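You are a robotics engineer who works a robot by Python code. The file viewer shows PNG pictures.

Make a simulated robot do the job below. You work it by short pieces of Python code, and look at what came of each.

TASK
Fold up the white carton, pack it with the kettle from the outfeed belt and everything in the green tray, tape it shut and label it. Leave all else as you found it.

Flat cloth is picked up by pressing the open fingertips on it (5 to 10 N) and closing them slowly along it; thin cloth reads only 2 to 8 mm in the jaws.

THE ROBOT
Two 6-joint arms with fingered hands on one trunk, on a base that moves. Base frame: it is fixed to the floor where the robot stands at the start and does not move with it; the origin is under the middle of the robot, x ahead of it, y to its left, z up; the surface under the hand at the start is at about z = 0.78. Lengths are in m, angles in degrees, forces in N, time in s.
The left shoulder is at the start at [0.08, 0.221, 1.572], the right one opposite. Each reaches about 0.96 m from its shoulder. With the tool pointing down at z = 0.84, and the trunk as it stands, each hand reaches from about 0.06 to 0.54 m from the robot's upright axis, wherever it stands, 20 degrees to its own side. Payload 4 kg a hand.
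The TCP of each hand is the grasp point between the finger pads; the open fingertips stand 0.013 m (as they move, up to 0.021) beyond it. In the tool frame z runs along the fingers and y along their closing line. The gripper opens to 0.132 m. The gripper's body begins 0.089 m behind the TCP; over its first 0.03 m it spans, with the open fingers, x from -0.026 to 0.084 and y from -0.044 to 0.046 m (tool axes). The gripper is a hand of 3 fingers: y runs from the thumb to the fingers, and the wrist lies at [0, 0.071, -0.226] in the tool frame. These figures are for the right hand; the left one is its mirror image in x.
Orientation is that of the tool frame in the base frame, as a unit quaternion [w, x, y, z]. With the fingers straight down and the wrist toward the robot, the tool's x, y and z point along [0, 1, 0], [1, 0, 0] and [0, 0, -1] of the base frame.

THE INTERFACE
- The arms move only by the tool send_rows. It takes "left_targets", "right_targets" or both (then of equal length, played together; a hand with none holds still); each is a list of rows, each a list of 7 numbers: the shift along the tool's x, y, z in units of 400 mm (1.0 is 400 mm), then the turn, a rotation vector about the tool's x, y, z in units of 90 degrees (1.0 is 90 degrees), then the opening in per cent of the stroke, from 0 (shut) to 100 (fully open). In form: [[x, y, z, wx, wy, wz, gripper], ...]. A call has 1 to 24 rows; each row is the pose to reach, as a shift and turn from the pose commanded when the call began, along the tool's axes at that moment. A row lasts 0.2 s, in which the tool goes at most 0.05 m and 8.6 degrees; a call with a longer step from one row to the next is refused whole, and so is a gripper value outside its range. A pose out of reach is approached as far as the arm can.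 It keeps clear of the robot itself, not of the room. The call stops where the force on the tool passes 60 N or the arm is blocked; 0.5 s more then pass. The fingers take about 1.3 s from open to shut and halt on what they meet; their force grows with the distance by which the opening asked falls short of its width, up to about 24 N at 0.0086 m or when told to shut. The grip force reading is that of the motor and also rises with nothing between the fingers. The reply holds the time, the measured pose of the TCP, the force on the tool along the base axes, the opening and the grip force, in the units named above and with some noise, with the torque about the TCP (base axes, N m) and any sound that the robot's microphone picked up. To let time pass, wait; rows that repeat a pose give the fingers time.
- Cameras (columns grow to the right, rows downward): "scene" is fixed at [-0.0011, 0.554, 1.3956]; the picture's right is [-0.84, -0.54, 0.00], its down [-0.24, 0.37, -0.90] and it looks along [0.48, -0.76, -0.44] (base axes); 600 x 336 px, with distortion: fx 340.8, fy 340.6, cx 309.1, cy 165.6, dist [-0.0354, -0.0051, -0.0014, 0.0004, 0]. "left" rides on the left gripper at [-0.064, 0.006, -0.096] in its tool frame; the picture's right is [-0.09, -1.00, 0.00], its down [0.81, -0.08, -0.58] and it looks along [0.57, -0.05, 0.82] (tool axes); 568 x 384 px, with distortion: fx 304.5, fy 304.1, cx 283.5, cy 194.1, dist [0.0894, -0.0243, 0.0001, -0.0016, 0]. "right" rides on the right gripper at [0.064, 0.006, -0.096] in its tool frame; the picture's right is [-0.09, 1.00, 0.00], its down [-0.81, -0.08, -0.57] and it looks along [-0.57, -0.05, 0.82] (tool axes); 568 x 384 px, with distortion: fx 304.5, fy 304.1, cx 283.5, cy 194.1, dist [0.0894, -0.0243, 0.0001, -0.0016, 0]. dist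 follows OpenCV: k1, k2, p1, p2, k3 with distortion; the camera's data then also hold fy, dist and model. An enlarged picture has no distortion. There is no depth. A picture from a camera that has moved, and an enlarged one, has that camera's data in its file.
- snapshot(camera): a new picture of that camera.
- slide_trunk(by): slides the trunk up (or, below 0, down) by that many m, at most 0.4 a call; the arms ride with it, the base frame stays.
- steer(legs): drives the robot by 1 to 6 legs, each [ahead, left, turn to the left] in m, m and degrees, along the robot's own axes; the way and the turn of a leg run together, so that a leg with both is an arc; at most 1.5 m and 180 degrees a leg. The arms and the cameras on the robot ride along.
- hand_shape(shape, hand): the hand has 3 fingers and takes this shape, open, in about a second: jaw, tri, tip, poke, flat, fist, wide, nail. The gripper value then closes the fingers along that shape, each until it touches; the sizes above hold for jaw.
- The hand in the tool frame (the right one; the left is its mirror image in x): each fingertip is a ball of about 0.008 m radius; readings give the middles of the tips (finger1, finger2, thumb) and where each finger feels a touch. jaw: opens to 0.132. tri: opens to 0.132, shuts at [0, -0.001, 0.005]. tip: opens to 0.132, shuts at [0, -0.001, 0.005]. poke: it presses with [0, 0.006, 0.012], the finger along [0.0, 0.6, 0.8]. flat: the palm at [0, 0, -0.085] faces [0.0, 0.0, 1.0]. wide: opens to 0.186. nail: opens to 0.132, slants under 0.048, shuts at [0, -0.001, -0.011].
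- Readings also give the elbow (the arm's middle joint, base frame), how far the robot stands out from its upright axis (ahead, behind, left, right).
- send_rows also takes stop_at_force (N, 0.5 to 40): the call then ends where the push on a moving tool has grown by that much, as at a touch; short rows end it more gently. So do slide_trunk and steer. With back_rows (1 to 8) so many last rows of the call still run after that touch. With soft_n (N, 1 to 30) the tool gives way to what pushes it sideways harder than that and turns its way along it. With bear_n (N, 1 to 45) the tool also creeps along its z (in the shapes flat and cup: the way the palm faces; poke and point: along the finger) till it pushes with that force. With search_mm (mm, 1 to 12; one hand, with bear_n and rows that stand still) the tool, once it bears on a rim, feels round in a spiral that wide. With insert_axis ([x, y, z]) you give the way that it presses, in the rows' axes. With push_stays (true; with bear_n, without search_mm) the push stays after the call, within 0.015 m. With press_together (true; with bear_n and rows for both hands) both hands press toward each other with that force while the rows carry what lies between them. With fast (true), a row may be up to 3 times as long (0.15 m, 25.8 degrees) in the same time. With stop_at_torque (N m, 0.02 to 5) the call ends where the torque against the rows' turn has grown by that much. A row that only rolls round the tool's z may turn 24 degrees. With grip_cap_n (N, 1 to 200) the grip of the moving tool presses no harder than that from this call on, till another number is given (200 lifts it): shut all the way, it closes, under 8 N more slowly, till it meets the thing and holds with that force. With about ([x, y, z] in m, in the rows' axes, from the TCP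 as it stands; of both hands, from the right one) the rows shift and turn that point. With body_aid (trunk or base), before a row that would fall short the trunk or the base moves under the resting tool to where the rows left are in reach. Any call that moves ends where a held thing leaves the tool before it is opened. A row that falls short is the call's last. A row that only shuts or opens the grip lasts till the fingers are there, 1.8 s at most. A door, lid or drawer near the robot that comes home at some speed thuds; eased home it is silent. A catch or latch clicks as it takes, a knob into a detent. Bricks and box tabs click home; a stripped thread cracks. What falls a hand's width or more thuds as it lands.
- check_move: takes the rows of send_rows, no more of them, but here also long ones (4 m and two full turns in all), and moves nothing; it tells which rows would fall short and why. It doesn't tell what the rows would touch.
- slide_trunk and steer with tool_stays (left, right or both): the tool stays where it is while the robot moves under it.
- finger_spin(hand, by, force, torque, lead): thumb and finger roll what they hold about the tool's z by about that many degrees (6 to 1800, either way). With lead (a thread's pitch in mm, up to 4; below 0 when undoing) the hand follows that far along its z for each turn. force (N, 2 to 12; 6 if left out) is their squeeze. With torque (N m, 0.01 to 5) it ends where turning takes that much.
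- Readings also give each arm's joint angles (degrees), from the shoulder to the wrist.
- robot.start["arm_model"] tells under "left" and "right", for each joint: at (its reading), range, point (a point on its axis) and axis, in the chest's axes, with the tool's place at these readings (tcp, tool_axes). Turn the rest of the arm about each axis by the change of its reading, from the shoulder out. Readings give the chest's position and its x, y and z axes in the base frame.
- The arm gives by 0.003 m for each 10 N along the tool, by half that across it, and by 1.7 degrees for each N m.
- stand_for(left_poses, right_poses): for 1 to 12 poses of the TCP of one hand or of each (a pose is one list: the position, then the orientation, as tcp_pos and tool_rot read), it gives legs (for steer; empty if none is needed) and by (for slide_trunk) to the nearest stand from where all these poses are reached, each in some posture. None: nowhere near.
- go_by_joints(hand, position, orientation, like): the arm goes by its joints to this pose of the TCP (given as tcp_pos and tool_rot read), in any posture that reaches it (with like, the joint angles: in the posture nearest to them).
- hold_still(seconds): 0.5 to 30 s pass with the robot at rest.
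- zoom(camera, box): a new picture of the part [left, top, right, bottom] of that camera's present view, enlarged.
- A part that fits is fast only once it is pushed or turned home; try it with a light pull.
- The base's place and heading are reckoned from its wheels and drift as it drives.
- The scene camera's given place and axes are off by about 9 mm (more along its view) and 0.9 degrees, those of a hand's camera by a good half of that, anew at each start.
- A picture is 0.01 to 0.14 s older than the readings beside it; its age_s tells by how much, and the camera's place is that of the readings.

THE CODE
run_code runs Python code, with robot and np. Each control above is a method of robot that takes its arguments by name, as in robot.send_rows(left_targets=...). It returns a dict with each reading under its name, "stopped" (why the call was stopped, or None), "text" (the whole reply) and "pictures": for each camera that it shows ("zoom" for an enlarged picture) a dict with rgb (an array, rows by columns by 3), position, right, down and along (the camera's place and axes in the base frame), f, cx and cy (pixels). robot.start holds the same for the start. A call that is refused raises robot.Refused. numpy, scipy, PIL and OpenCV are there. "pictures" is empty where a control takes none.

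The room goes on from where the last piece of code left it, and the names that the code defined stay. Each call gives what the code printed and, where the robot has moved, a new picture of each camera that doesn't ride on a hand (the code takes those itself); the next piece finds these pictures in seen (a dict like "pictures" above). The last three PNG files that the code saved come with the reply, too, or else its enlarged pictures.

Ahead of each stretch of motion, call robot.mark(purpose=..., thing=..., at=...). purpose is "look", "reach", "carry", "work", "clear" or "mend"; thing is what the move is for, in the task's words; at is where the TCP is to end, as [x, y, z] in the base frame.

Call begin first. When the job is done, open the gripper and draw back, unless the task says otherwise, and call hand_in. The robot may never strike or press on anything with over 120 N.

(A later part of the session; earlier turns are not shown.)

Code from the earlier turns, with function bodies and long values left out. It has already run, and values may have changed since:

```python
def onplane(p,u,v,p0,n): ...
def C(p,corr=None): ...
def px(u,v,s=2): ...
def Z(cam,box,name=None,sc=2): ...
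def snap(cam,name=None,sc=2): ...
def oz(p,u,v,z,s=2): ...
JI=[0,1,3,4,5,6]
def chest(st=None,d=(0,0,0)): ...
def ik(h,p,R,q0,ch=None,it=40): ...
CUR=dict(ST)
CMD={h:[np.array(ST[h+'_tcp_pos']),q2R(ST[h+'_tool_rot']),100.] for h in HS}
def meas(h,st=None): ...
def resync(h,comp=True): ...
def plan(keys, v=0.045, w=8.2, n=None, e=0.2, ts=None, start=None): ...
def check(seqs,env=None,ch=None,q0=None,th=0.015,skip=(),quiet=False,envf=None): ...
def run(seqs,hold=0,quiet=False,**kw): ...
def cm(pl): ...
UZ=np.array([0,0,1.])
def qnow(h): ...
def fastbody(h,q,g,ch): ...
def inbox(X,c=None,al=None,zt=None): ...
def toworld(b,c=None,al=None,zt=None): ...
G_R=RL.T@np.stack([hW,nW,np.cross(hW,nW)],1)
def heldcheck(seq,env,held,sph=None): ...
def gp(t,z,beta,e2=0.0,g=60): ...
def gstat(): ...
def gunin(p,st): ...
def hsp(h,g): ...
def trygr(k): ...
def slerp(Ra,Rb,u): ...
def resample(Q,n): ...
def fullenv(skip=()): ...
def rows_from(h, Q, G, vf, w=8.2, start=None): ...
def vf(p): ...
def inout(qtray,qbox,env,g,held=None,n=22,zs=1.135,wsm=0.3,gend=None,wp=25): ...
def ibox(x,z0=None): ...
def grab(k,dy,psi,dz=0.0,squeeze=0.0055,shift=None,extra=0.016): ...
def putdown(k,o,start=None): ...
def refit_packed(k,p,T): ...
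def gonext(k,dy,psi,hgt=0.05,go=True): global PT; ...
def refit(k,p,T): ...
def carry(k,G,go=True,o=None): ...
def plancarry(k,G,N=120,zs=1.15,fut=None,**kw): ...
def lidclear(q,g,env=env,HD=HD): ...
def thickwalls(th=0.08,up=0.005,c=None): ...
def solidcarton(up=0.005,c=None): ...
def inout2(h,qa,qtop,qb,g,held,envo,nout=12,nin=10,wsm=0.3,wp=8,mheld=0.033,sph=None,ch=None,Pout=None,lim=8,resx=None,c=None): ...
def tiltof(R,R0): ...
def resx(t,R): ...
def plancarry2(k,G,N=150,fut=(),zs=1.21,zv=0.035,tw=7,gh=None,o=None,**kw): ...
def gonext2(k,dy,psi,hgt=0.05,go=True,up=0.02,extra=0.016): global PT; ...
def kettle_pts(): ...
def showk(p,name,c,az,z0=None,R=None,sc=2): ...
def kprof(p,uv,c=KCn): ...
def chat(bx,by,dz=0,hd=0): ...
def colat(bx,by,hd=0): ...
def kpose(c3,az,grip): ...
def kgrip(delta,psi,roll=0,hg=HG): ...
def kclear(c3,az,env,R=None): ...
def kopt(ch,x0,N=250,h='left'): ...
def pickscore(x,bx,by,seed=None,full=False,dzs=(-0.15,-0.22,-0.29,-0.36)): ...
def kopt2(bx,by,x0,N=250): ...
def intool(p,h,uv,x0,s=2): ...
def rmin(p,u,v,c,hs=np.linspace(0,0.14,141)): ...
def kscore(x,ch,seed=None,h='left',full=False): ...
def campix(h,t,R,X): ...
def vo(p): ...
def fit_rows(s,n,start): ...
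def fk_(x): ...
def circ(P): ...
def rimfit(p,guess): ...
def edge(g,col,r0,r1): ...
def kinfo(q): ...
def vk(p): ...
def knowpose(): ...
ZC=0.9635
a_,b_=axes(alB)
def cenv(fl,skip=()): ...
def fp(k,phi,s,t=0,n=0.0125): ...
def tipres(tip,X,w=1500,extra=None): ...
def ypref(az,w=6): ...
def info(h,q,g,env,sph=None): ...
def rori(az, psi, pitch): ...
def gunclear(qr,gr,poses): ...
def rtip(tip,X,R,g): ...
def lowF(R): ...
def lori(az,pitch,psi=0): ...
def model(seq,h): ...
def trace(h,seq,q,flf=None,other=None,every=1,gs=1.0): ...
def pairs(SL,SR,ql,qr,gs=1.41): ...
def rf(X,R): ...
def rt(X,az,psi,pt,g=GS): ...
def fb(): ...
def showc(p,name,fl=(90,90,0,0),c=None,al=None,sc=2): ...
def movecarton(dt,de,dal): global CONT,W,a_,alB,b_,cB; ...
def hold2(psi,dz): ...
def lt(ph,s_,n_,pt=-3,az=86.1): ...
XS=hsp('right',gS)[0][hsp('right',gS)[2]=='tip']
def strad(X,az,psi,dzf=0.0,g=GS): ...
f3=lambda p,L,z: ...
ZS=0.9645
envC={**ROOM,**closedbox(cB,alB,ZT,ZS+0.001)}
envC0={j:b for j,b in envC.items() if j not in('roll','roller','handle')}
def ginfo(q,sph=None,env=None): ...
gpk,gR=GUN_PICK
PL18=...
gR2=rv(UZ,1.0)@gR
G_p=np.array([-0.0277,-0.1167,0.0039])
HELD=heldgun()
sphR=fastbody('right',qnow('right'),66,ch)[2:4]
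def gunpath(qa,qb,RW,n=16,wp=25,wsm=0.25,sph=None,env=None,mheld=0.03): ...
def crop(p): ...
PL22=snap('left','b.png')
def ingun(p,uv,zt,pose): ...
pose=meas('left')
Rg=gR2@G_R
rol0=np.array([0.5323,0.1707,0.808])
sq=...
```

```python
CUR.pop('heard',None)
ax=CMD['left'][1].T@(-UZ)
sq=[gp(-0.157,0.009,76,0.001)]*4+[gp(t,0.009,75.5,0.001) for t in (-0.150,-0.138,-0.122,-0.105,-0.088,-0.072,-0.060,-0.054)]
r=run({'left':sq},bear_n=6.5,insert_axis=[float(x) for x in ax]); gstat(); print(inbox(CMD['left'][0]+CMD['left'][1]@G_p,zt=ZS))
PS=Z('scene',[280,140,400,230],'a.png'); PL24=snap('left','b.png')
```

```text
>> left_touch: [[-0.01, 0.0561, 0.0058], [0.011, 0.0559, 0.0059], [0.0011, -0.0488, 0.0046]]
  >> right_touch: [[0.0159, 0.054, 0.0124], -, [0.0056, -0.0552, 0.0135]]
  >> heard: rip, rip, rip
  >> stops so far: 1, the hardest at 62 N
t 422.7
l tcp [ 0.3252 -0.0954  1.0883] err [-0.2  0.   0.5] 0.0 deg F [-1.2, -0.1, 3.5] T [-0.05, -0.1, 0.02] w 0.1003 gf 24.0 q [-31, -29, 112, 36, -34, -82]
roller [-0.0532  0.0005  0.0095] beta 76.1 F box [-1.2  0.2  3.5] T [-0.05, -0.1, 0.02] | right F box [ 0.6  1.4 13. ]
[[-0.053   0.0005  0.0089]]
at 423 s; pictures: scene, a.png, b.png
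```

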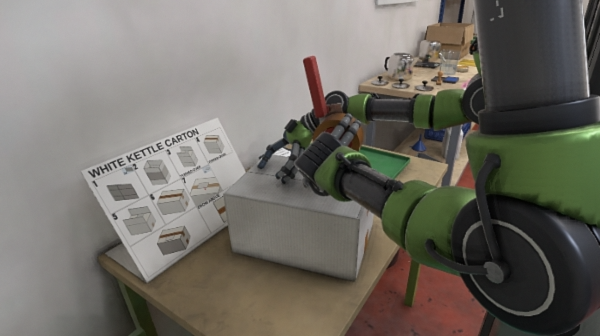

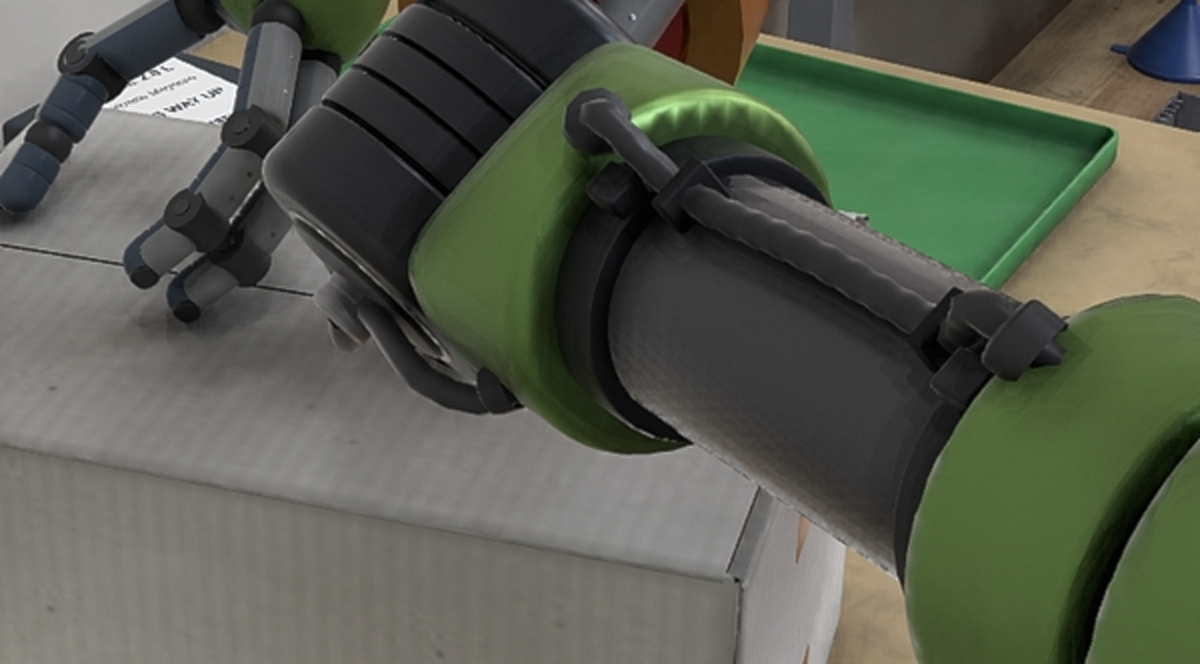

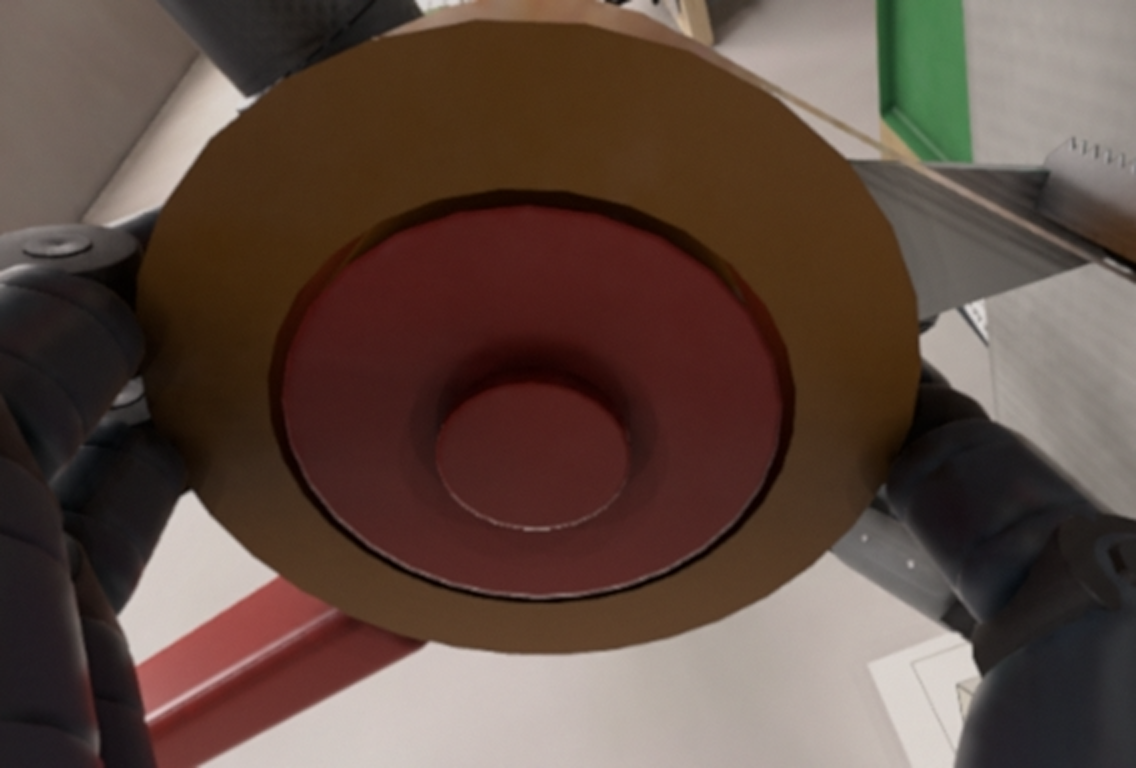

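```python
pr_,Rr_,_=CMD['right']; th0=inbox(pr_+Rr_@XS[0],zt=ZC)[0]; print(th0)
def hold3(tt,ee,z,az,psi=-48): return strad(toworld([tt,ee,z],zt=ZC),az,psi,-0.001)
REST=[(-0.04,0.01,75),(0,0.01,75),(0.05,0.01,72),(0.1,0.01,68),(0.15,0.01,62),(0.195,0.003,56),(0.195,-0.022,48),(0.1885,-0.064,45),(0.1885,-0.064,74)]
for tt,ee,az in ((0.11,-0.098,156),(0.09,-0.10,160),(0.07,-0.10,158),(0.11,-0.10,163)):
    s=hold3(tt,ee,0.011,az); q,e=ik('right',s[0],s[1],qnow('right'),chest(CUR)); print(tt,ee,az,info('right',q,66,envC),gunclear(q,66,REST))
```

```text
[ 0.1323 -0.0292  0.0042]
0.11 -0.098 156 [ 0.061 -0.079  0.018] q [13, -7, 94, 48, -52, -179] az 156 ypitch 5 psi -48 | carton fing 0.011 | tip carton 0.000 [(0.05, 0.073), (0.023, 0.053), (0.028, 0.055), (0.064, 0.09), (0.072, 0.109), (0.098, 0.133), (0.102, 0.132), (0.095, 0.129), (0.067, 0.108)]
0.09 -0.1 160 [ 0.04  -0.085  0.018] q [16, -8, 94, 50, -57, -185] az 160 ypitch 5 psi -48 | carton fing 0.011 | tip carton -0.000 [(0.038, 0.066), (0.026, 0.055), (0.049, 0.073), (0.066, 0.101), (0.084, 0.119), (0.114, 0.149), (0.118, 0.149), (0.109, 0.145), (0.073, 0.119)]
0.07 -0.1 158 [ 0.021 -0.083  0.018] q [17, -12, 98, 50, -56, -185] az 158 ypitch 5 psi -48 | carton fing 0.011 | tip carton -0.000 [(0.026, 0.056), (0.027, 0.055), (0.059, 0.083), (0.07, 0.105), (0.096, 0.131), (0.13, 0.164), (0.133, 0.165), (0.123, 0.161), (0.082, 0.124)]
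0.11 -0.1 163 [ 0.059 -0.088  0.018] q [15, -4, 90, 51, -59, -187] az 163 ypitch 5 psi -48 | carton fing 0.011 | tip carton 0.000 [(0.054, 0.079), (0.032, 0.061), (0.041, 0.067), (0.066, 0.101), (0.074, 0.11), (0.1, 0.135), (0.104, 0.133), (0.097, 0.13), (0.069, 0.11)]
at 423 s; pictures: none, as the robot has not moved
```

```python
for g_ in (47,30):
  for az in (150,140,130):
    for psi in (-45,-30):
        s=strad(toworld([0.10,-0.104,0.011],zt=ZC),az,psi,-0.001,g_); q,e=ik('right',s[0],s[1],qnow('right'),chest(CUR)); T_=hsp('right',g_*1.41)[0][hsp('right',g_*1.41)[2]=='tip']; gc=np.array(gunclear(q,g_*1.41,REST))
        print(g_,az,psi,q[JI].round(),inbox(s[0]+T_@s[1].T,zt=ZC)[1].round(3),gc.min(0))
```

```text
47 150 -45 [  11.  -11.   99.   39.  -47. -171.] [ 0.006 -0.058  0.01 ] [0.018 0.048]
47 150 -30 [   2.  -10.  104.   15.  -50. -157.] [ 0.005 -0.06   0.01 ] [0.015 0.044]
47 140 -45 [   6.  -14.  102.   26.  -38. -153.] [ 0.015 -0.043  0.01 ] [0.011 0.039]
47 140 -30 [  -3.  -12.  105.    2.  -48. -138.] [ 0.014 -0.045  0.01 ] [0.008 0.034]
47 130 -45 [  -1.  -17.  103.    5.  -33. -126.] [ 0.027 -0.029  0.01 ] [-0.002  0.028]
47 130 -30 [  -8.  -12.  106.  -13.  -49. -118.] [ 0.025 -0.03   0.01 ] [-0.007  0.022]
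30 150 -45 [  11.   -8.   96.   38.  -49. -169.] [ 0.033 -0.074  0.01 ] [0.029 0.059]
30 150 -30 [   3.   -7.  101.   16.  -52. -158.] [ 0.032 -0.076  0.01 ] [0.026 0.057]
30 140 -45 [   7.  -11.   99.   27.  -41. -153.] [ 0.039 -0.063  0.01 ] [0.02 0.05]
30 140 -30 [  -1.   -9.  103.    4.  -50. -140.] [ 0.038 -0.065  0.01 ] [0.017 0.045]
30 130 -45 [   2.  -14.  102.   10.  -36. -130.] [ 0.047 -0.053  0.01 ] [0.015 0.041]
30 130 -30 [  -5.  -10.  104.   -9.  -50. -122.] [ 0.046 -0.055  0.01 ] [0.012 0.034]
at 423 s; pictures: none, as the robot has not moved
```

```python
sE=strad(toworld([0.10,-0.103,0.008],zt=ZC),147,-42,-0.001,30)
kr=[(pr_+UZ*0.016,Rr_,46),strad(toworld([0.118,-0.065,0.03],zt=ZC),147,-47,0.0,38),strad(toworld([0.101,-0.101,0.022],zt=ZC),147,-42,-0.001,30),sE]
sr=plan({'right':kr},v=0.025,e=0.3)['right']; print(len(sr))
check({'right':model(sr,'right')},env=envC,th=0.0)
pmL,RmL=meas('left'); XH=pmL+HELD[0]@RmL.T; q=qnow('right'); dd=[]
for p,R,g in sr:
    q=ik('right',p,R,q,chest(CUR))[0]; _,_,A,r_,n_=fastbody('right',q,g*1.41,chest(CUR)); dd.append(round(float((np.linalg.norm(XH[:,None]-A[None],axis=-1)-HELD[1][:,None]-r_[None]).min()),3))
print(dd)
if min(dd)>0.012 and cm({'right':sr}):
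    robot.mark(purpose='work',thing='hold the white carton at its right edge, clear of the tape gun',at=[float(x) for x in sE[0]])
    r=run({'right':sr},hold=1); gstat(); pm,Rm=meas('right'); print(inbox(pm+np.array(CUR['right_fingertips'])@Rm.T,zt=ZC).round(4).tolist())
    PR17=snap('right'); showc(PR17,'a.png',(90,90,90,90)); PS=Z('scene',[220,130,400,260],'b.png')
```

```text
7
right 7 rows; margin (np.float64(9.6), 'J7', 6) ikerr 0.0002 dq 5 end [8, -9, 98, 31, -47, -162] {'carton': (-0.003, 'tip', 6)}
[0.031, 0.037, 0.06, 0.068, 0.078, 0.082, 0.081]
  >> left_touch: [[-0.0099, 0.0565, 0.0065], [0.0112, 0.0554, 0.0062], [0.001, -0.0483, 0.0034]]
  >> right_touch: [-, -, [0.0049, -0.0392, 0.0135]]
  >> stops so far: 1, the hardest at 62 N
t 424.5
r tcp [ 0.4981 -0.1482  0.981 ] err [-0.2  2.3  2.6] 0.5 deg F [0.8, 1.9, 6.3] T [0.02, -0.2, 0.04] w 0.0553 gf 0.1 q [8, -10, 100, 31, -47, -162]
roller [-0.051   0.0009  0.0084] beta 76.4 F box [-0.1 -0.1  2. ] T [-0.01, -0.25, 0.01] | right F box [1.2 1.7 6.3]
[[0.0344, -0.0682, 0.0097], [0.045, -0.0547, 0.0257], [0.1002, -0.1003, 0.0111]]
at 424 s; pictures: scene, a.png, b.png
```

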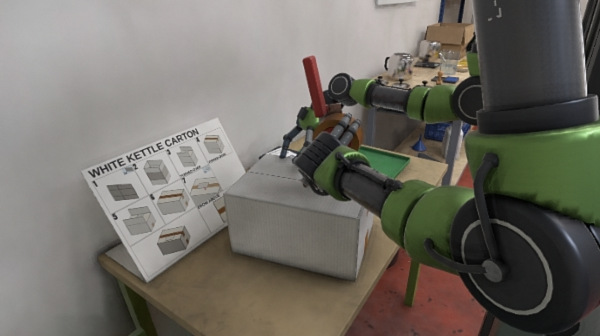

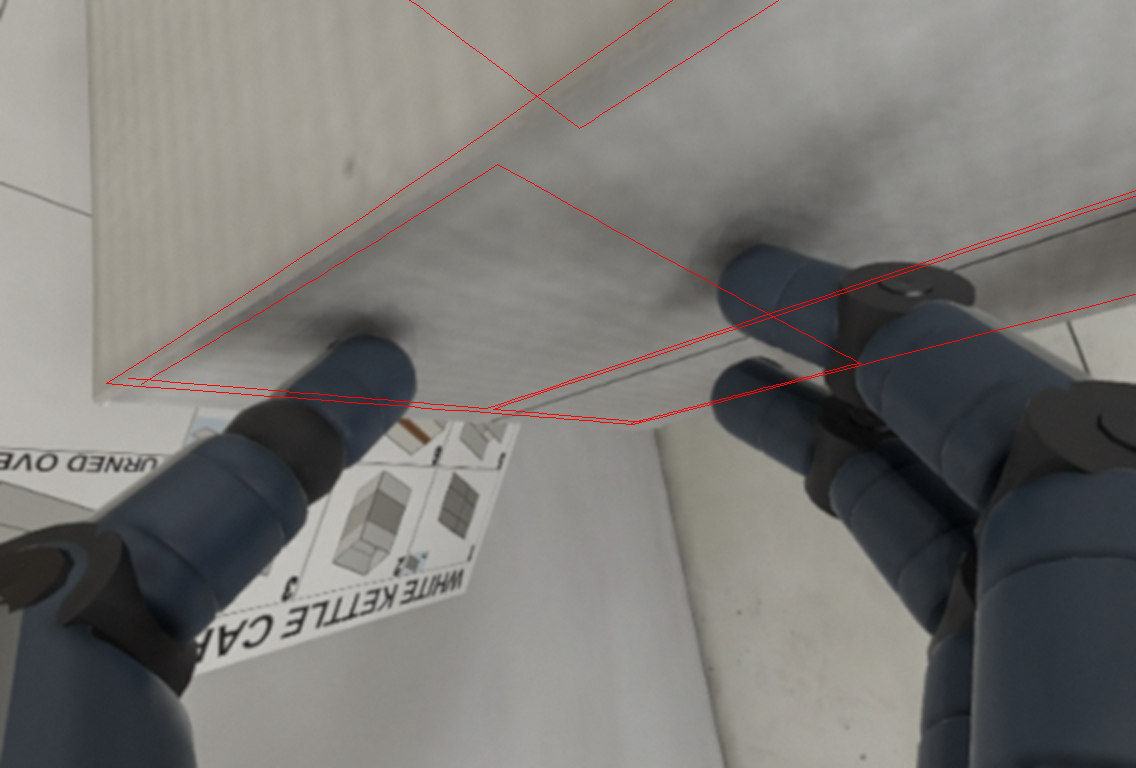

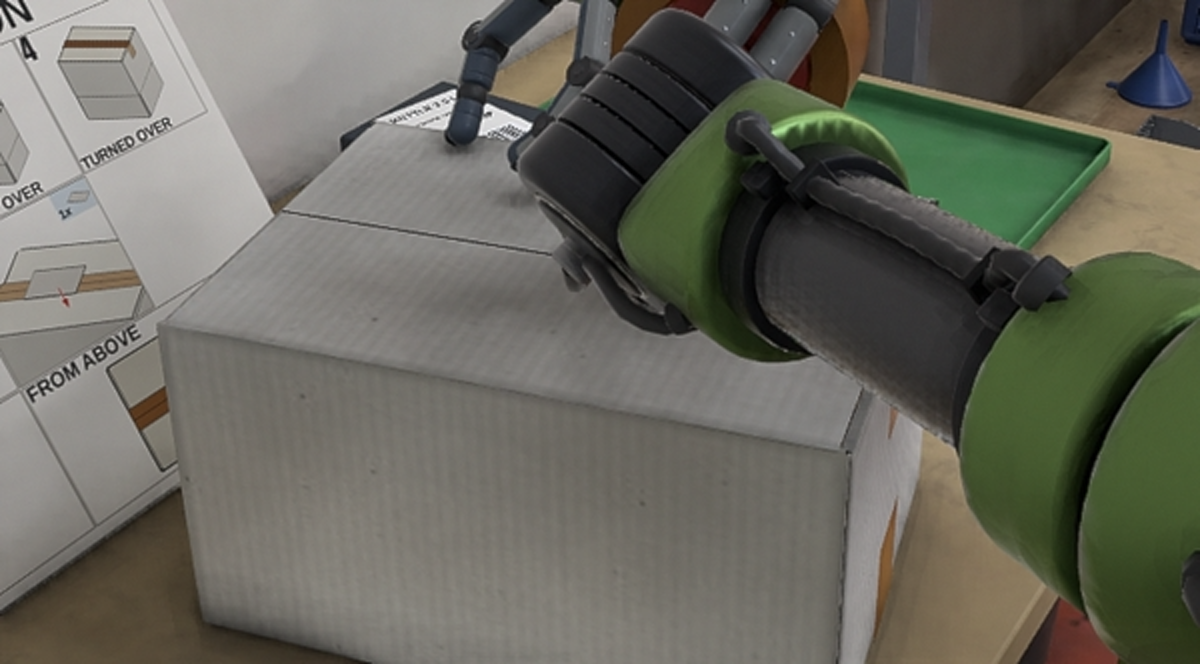

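```python
CUR.pop('heard',None); resync('left'); c0=inbox(CMD['left'][0]+CMD['left'][1]@G_p,zt=ZS)[0]; print(c0)
ax=CMD['left'][1].T@(-UZ); z0=c0[2]
ts_=[-0.044,-0.030,-0.012,0.006,0.024,0.042,0.060,0.078,0.096,0.114,0.130,0.143,0.151,0.154]
sq=[gp(t,z0,np.interp(t,[-0.05,0.0,0.05,0.10,0.154],[76,75,72,68,62]),0.001) for t in ts_]
robot.mark(purpose='work',thing='tape along the top seam',at=[float(x) for x in sq[-1][0]])
r=run({'left':sq},bear_n=2.5,insert_axis=[float(x) for x in ax]); gstat(); print(inbox(CMD['left'][0]+CMD['left'][1]@G_p,zt=ZS))
PS=Z('scene',[210,120,400,260],'a.png'); PR18=snap('right'); showc(PR18,'b.png',(90,90,90,90))
```

```text
[-0.051   0.0009  0.0084]
  >> left_touch: [[-0.0094, 0.0579, 0.0051], [0.011, 0.0586, 0.004], [0.0008, -0.0464, 0.0056]]
  >> right_touch: [[0.0161, 0.0375, 0.0149], -, [0.0047, -0.0401, 0.0138]]
  >> heard: rip, rip
  >> stops so far: 1, the hardest at 62 N
t 427.8
l tcp [ 0.556  -0.0459  1.0905] err [-0.1 -0.2  1.4] 0.0 deg F [-0.7, -0.7, 9.2] T [-0.01, 0.16, 0.02] w 0.1025 gf 23.9 q [-6, 5, 84, 48, -65, -91]
roller [0.1527 0.0004 0.0062] beta 61.5 F box [-0.8 -0.5  9.2] T [-0.01, 0.16, 0.02] | right F box [-2.7  1.5  8.2]
[[0.1529 0.0005 0.0048]]
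at 428 s; pictures: scene, a.png, b.png
```

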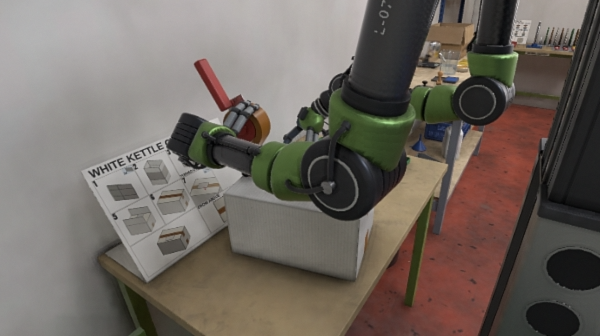

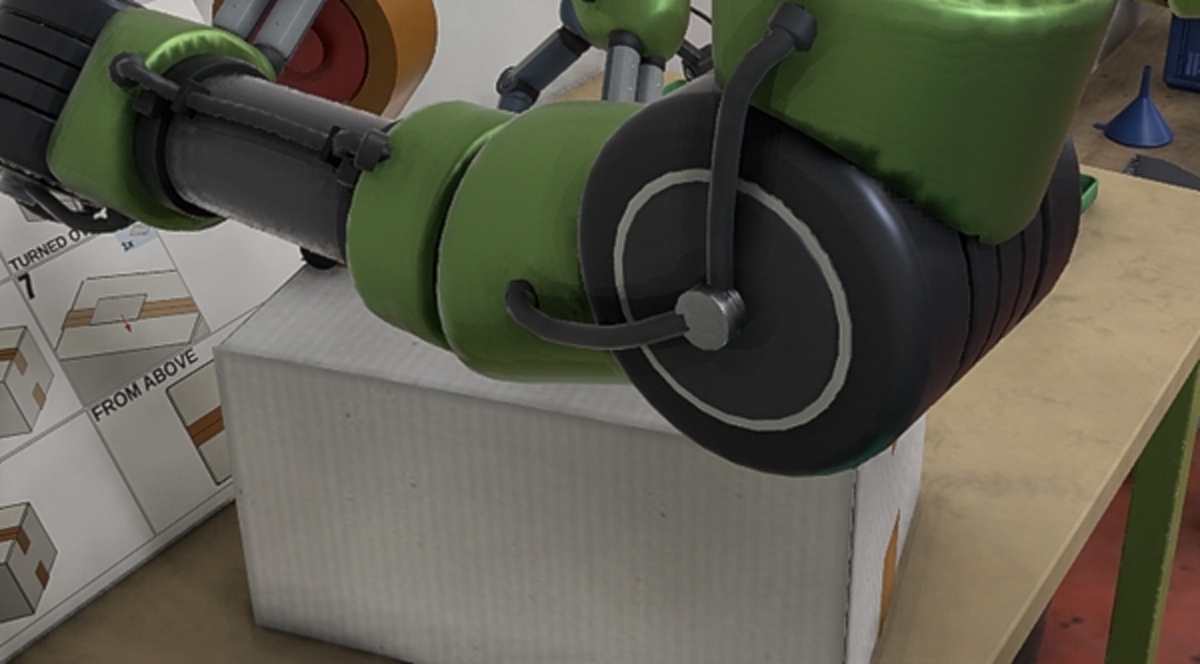

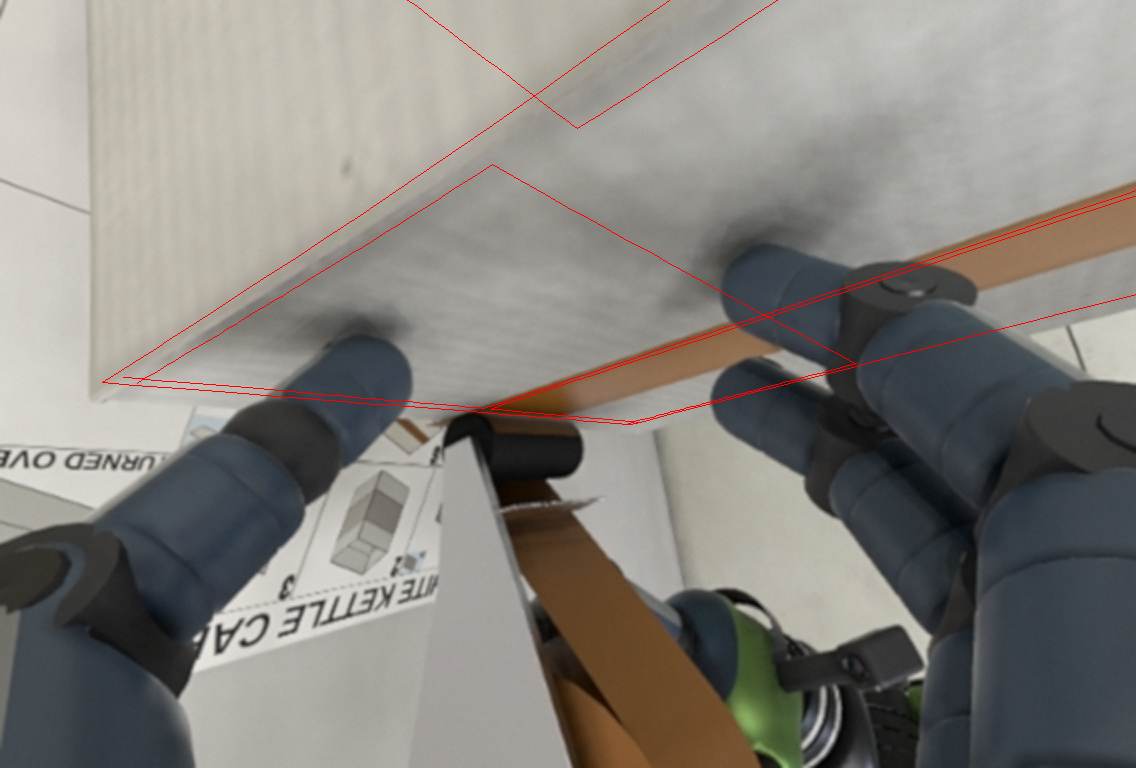

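```python
CUR.pop('heard',None)
sq=[gp(t,z,be,0.001) for t,z,be in ((0.159,0.0075,61),(0.170,0.011,59),(0.184,0.011,56),(0.196,0.005,52),(0.200,-0.007,48),(0.199,-0.017,45),(0.197,-0.022,44))]
sr=[(CMD['right'][0]-UZ*0.002,CMD['right'][1],30)]*len(sq)
check({'left':[(p,R,80) for p,R,g in sq],'right':model(sr,'right')},env=envC0,th=0.04); heldcheck(sq+[gp(0.1885,-0.064,44)],envC0,HELD)
robot.mark(purpose='work',thing='tape over the far edge and down the far end wall',at=[float(x) for x in gp(0.1885,-0.064,44)[0]])
r=run({'left':sq,'right':sr}); gstat()
PR19=snap('right'); showc(PR19,'a.png',(90,90,90,90)); PL25=snap('left','b.png')
```

```text
left 7 rows; margin (np.float64(43.8), 'J6', 5) ikerr 0.0001 dq 8 end [-2, 24, 52, 52, -71, -91] {}
right 7 rows; margin (np.float64(9.4), 'J7', 6) ikerr 0.0001 dq 2 end [8, -9, 97, 31, -46, -163] {'carton': (-0.005, 'tip', 0)}
held {'table': (0.105, 7), 'sheet': (0.053, 7), 'printer': (0.24, 7), 'tray': (0.412, 7), 'wall': (0.047, 6), 'column': (0.585, 0), 'label': (0.245, 7), 'carton': (-0.007, 0)}
  >> left_touch: [[-0.0102, 0.0547, 0.0063], [0.0104, 0.055, 0.0059], [0.0003, -0.0498, 0.004]]
  >> right_touch: [[0.0157, 0.0367, 0.0151], -, [0.0053, -0.0395, 0.014]]
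  >> stops so far: 1, the hardest at 62 N
t 429.7
l tcp [ 0.6337 -0.0286  1.0562] err [-0.8 -0.3 -2.4] 0.4 deg F [-0.5, -0.2, -3.9] T [0.0, 0.1, -0.01] w 0.0998 gf 23.8 q [-2, 23, 55, 52, -71, -90]
r tcp [ 0.4976 -0.1488  0.9809] err [-0.7  1.7  4.5] 0.5 deg F [-5.4, 0.3, 11.9] T [0.0, -0.2, 0.01] w 0.0556 gf 0.0 q [8, -10, 100, 31, -47, -162]
roller [ 0.1968  0.0013 -0.0246] beta 44.3 F box [-0.5 -0.1 -3.9] T [0.0, 0.1, -0.01] | right F box [-5.2  1.4 11.9]
at 430 s; pictures: scene, a.png, b.png
```

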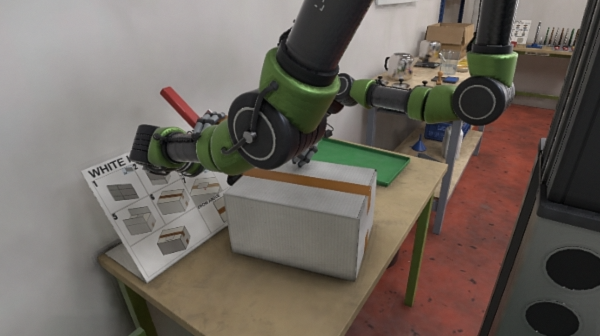

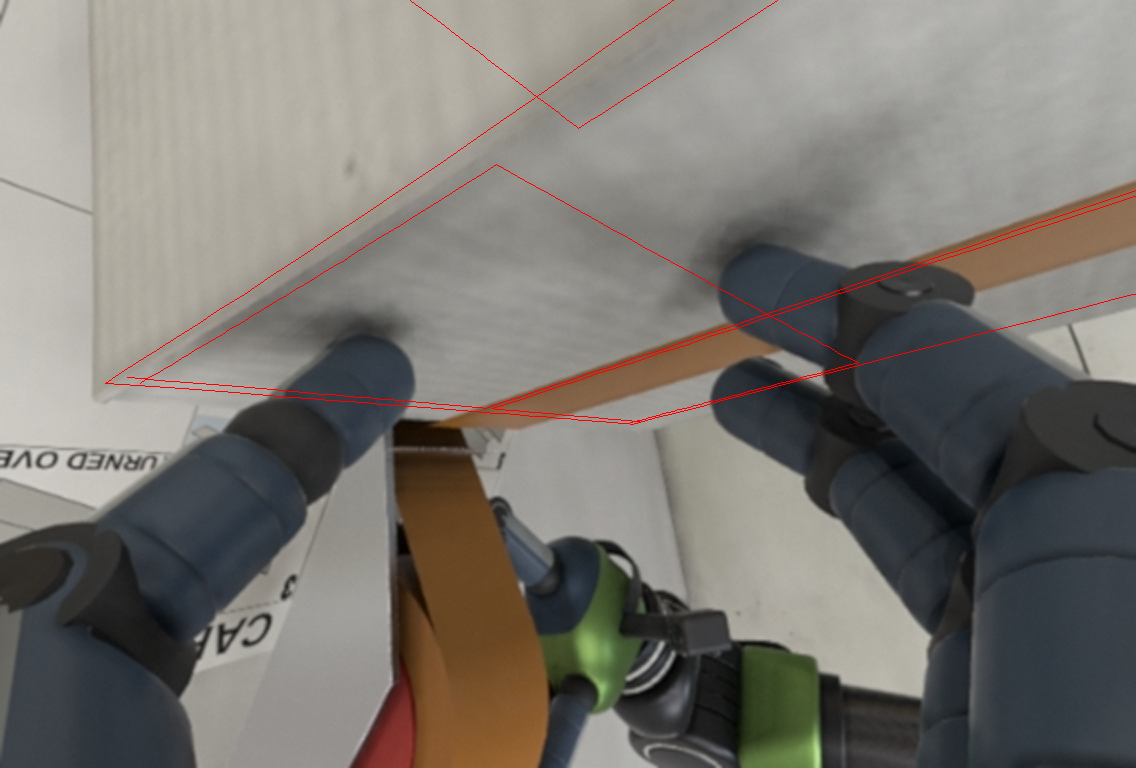

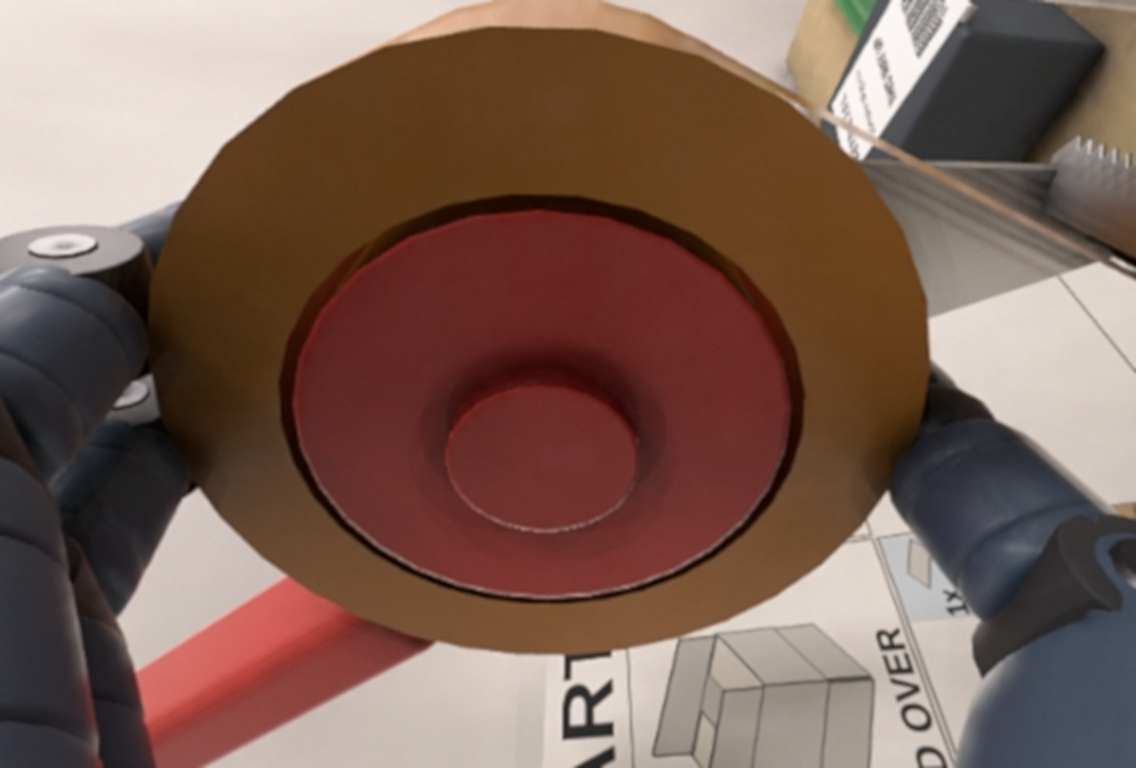

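```python
CUR.pop('heard',None)
r=run({'left':[gp(0.193,-0.0195,43.5,0.001)]},quiet=True); gstat()
ax=CMD['left'][1].T@(-a_)
sq=[gp(0.193,-0.0195,43.5,0.001)]*8+[gp(0.193,z,43.5,0.001) for z in (-0.023,-0.030,-0.039,-0.048,-0.056,-0.062,-0.064)]
r=run({'left':sq},bear_n=5.5,insert_axis=[float(x) for x in ax]); gstat(); print(inbox(CMD['left'][0]+CMD['left'][1]@G_p,zt=ZS))
PR20=snap('right'); showc(PR20,'a.png',(90,90,90,90)); PL26=snap('left','b.png')
```

```text
roller [ 0.1929  0.0005 -0.0209] beta 43.7 F box [-0.5  0.2 -3.2] T [-0.01, 0.07, 0.0] | right F box [-5.8  1.5 12.8]
  >> left_touch: [[-0.0095, 0.0532, 0.0061], [0.0107, 0.0548, 0.0062], [-0.0005, -0.05, 0.0043]]
  >> right_touch: [[0.0157, 0.0372, 0.013], -, [0.0052, -0.0413, 0.0134]]
  >> heard: snap, rip
  >> stops so far: 1, the hardest at 62 N
t 434.0
l tcp [ 0.6167 -0.0329  1.0152] err [ 0.7  0.2 -0.5] 0.0 deg F [4.5, 1.0, -3.4] T [0.1, -0.4, -0.03] w 0.0996 gf 23.8 q [-3, 22, 48, 54, -66, -96]
roller [ 0.1798  0.0007 -0.0657] beta 44.6 F box [ 4.6  0.  -3.4] T [0.1, -0.4, -0.03] | right F box [-3.2 -0.  13.3]
[[ 0.1791  0.0007 -0.0652]]
at 434 s; pictures: scene, a.png, b.png
```

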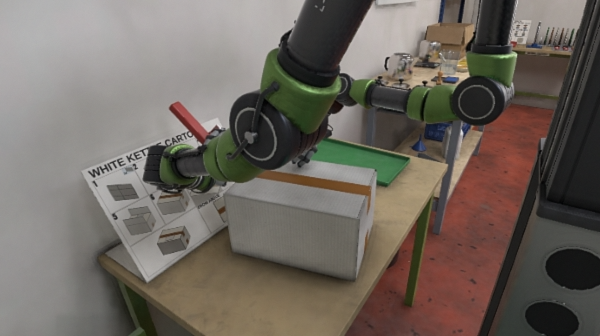

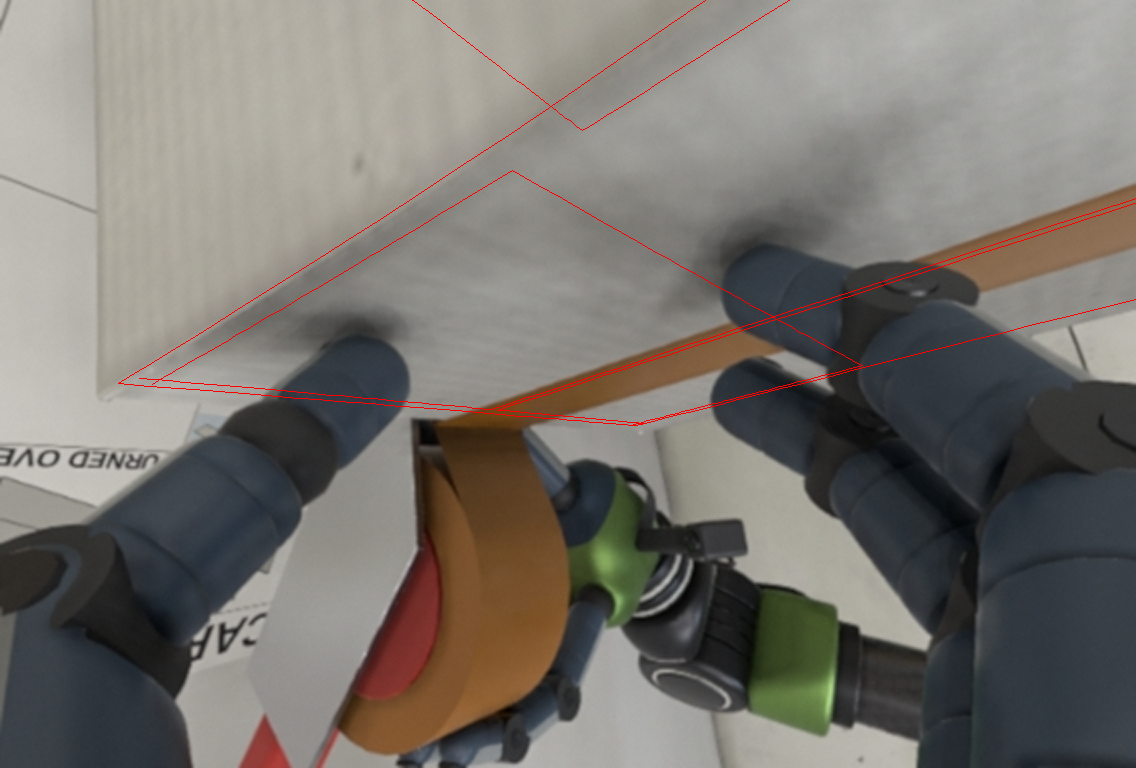

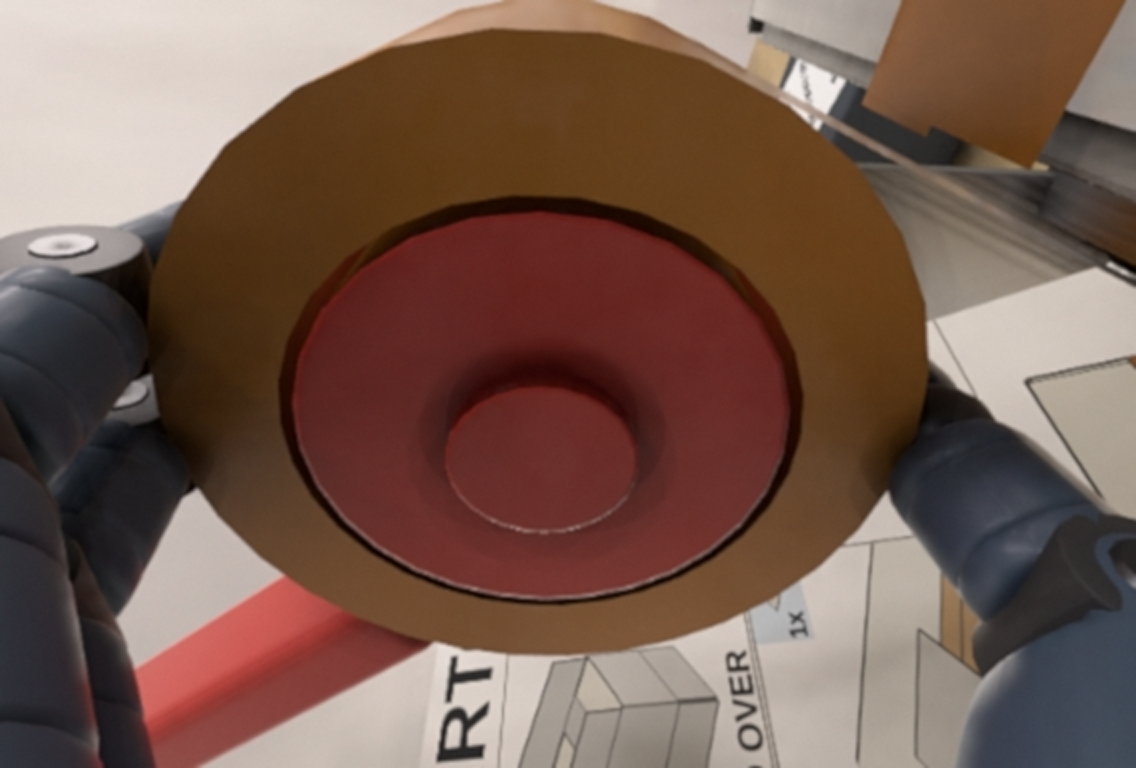

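```python
CUR.pop('heard',None)
sq=[gp(t,-0.065,be,0.001) for t,be in ((0.1805,50),(0.183,56),(0.185,61),(0.1865,66))]
q=qnow('left')
for p,R,g in sq+[gp(0.188,-0.065,72,0.001)]: q=ik('left',p,R,q,chest(CUR))[0]; print(ginfo(q,fastbody('right',qnow('right'),42,chest(CUR))[2:4]))
robot.mark(purpose='work',thing='cut the tape',at=[float(x) for x in sq[-1][0]])
r=run({'left':sq},hold=1); gstat(); PL27=snap('left','a.png')
```

```text
q [-4, 19, 53, 54, -64, -98] | carton thumb 0.023 | gun carton 0.014 | R: arm 0.131 gun 0.098
q [-4, 16, 58, 54, -60, -101] | carton thumb 0.019 | gun carton 0.012 | R: arm 0.128 gun 0.093
q [-5, 13, 61, 54, -57, -104] | carton thumb 0.015 | gun carton 0.010 | R: arm 0.126 gun 0.088
q [-5, 11, 64, 55, -54, -108] | carton thumb 0.011 | gun carton 0.008 | R: arm 0.123 gun 0.080
q [-6, 8, 66, 57, -50, -113] | carton thumb 0.005 | gun carton 0.004 | R: arm 0.110 gun 0.070
  >> left_touch: [[-0.009, 0.0542, 0.0056], [0.0106, 0.0564, 0.0045], [0.0005, -0.0483, 0.0045]]
  >> right_touch: [[0.0164, 0.0384, 0.0138], -, [0.0049, -0.0415, 0.0139]]
  >> heard: snap
  >> stops so far: 1, the hardest at 62 N
t 435.6
l tcp [ 0.5837 -0.038   1.022 ] err [4.1 2.2 3.6] 0.8 deg F [11.5, 0.7, 4.5] T [0.12, -0.61, 0.0] w 0.0993 gf 23.6 q [-5, 10, 65, 55, -54, -108]
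roller [ 0.1925  0.002  -0.0612] beta 66.7 F box [11.4 -1.7  4.5] T [0.12, -0.61, 0.0] | right F box [-4.3  0.1 14.5]
at 436 s; pictures: scene, a.png
```

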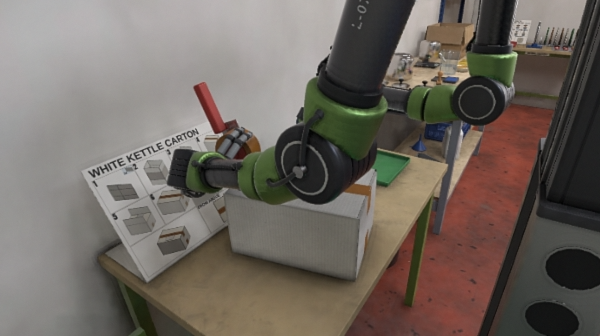

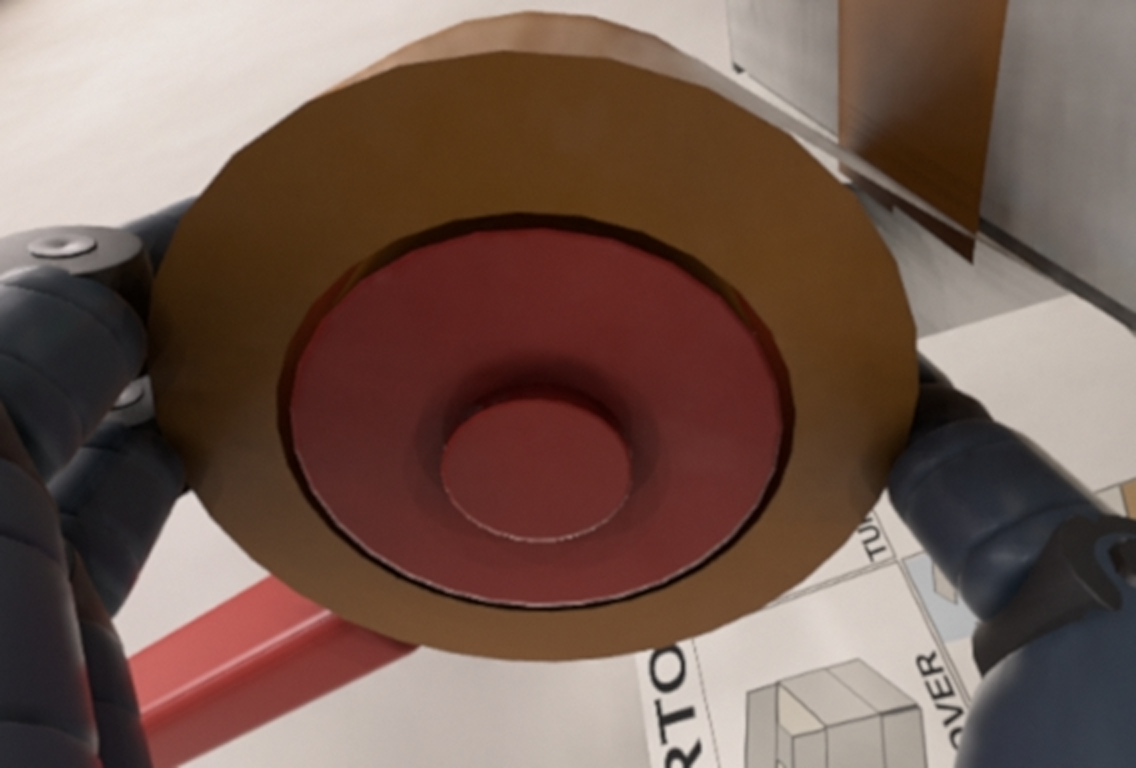

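```python
CUR.pop('heard',None)
sq=[gp(t,z,be,0.001) for t,z,be in ((0.192,-0.062,63),(0.202,-0.055,59),(0.212,-0.038,57),(0.215,-0.012,57),(0.213,0.018,58))]
heldcheck(sq,envC0,HELD)
robot.mark(purpose='clear',thing='tape gun: draw back from the carton',at=[float(x) for x in sq[-1][0]])
r=run({'left':sq}); gstat(); PL28=snap('left','a.png'); print(gunin(PL28,CUR)); PS=Z('scene',[200,140,400,280],'b.png'); PR21=snap('right'); showc(PR21,'c.png',(90,90,90,90))
```

```text
held {'table': (0.107, 0), 'sheet': (0.078, 2), 'printer': (0.241, 0), 'tray': (0.414, 0), 'wall': (0.084, 3), 'column': (0.613, 0), 'label': (0.247, 0), 'carton': (0.009, 0)}
  >> left_touch: [[-0.0095, 0.0543, 0.0057], [0.0115, 0.0547, 0.0051], [-0.0003, -0.0484, 0.0045]]
  >> right_touch: [[0.0164, 0.037, 0.0139], -, [0.0049, -0.0419, 0.0136]]
  >> stops so far: 1, the hardest at 62 N
t 437.2
l tcp [ 0.6228 -0.0326  1.1022] err [ 1.  -1.5 -0.2] 1.2 deg F [0.6, 0.1, -4.1] T [0.02, 0.07, -0.02] w 0.0989 gf 23.3 q [-3, 16, 73, 49, -69, -90]
roller [ 0.2113 -0.0002  0.0178] beta 56.9 F box [ 0.6 -0.  -4.1] T [0.02, 0.07, -0.02] | right F box [-3.9  0.7 13.9]
(array([0.0077, 0.0015]), np.float64(0.0375))
at 437 s; pictures: scene, a.png, b.png, c.png
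```

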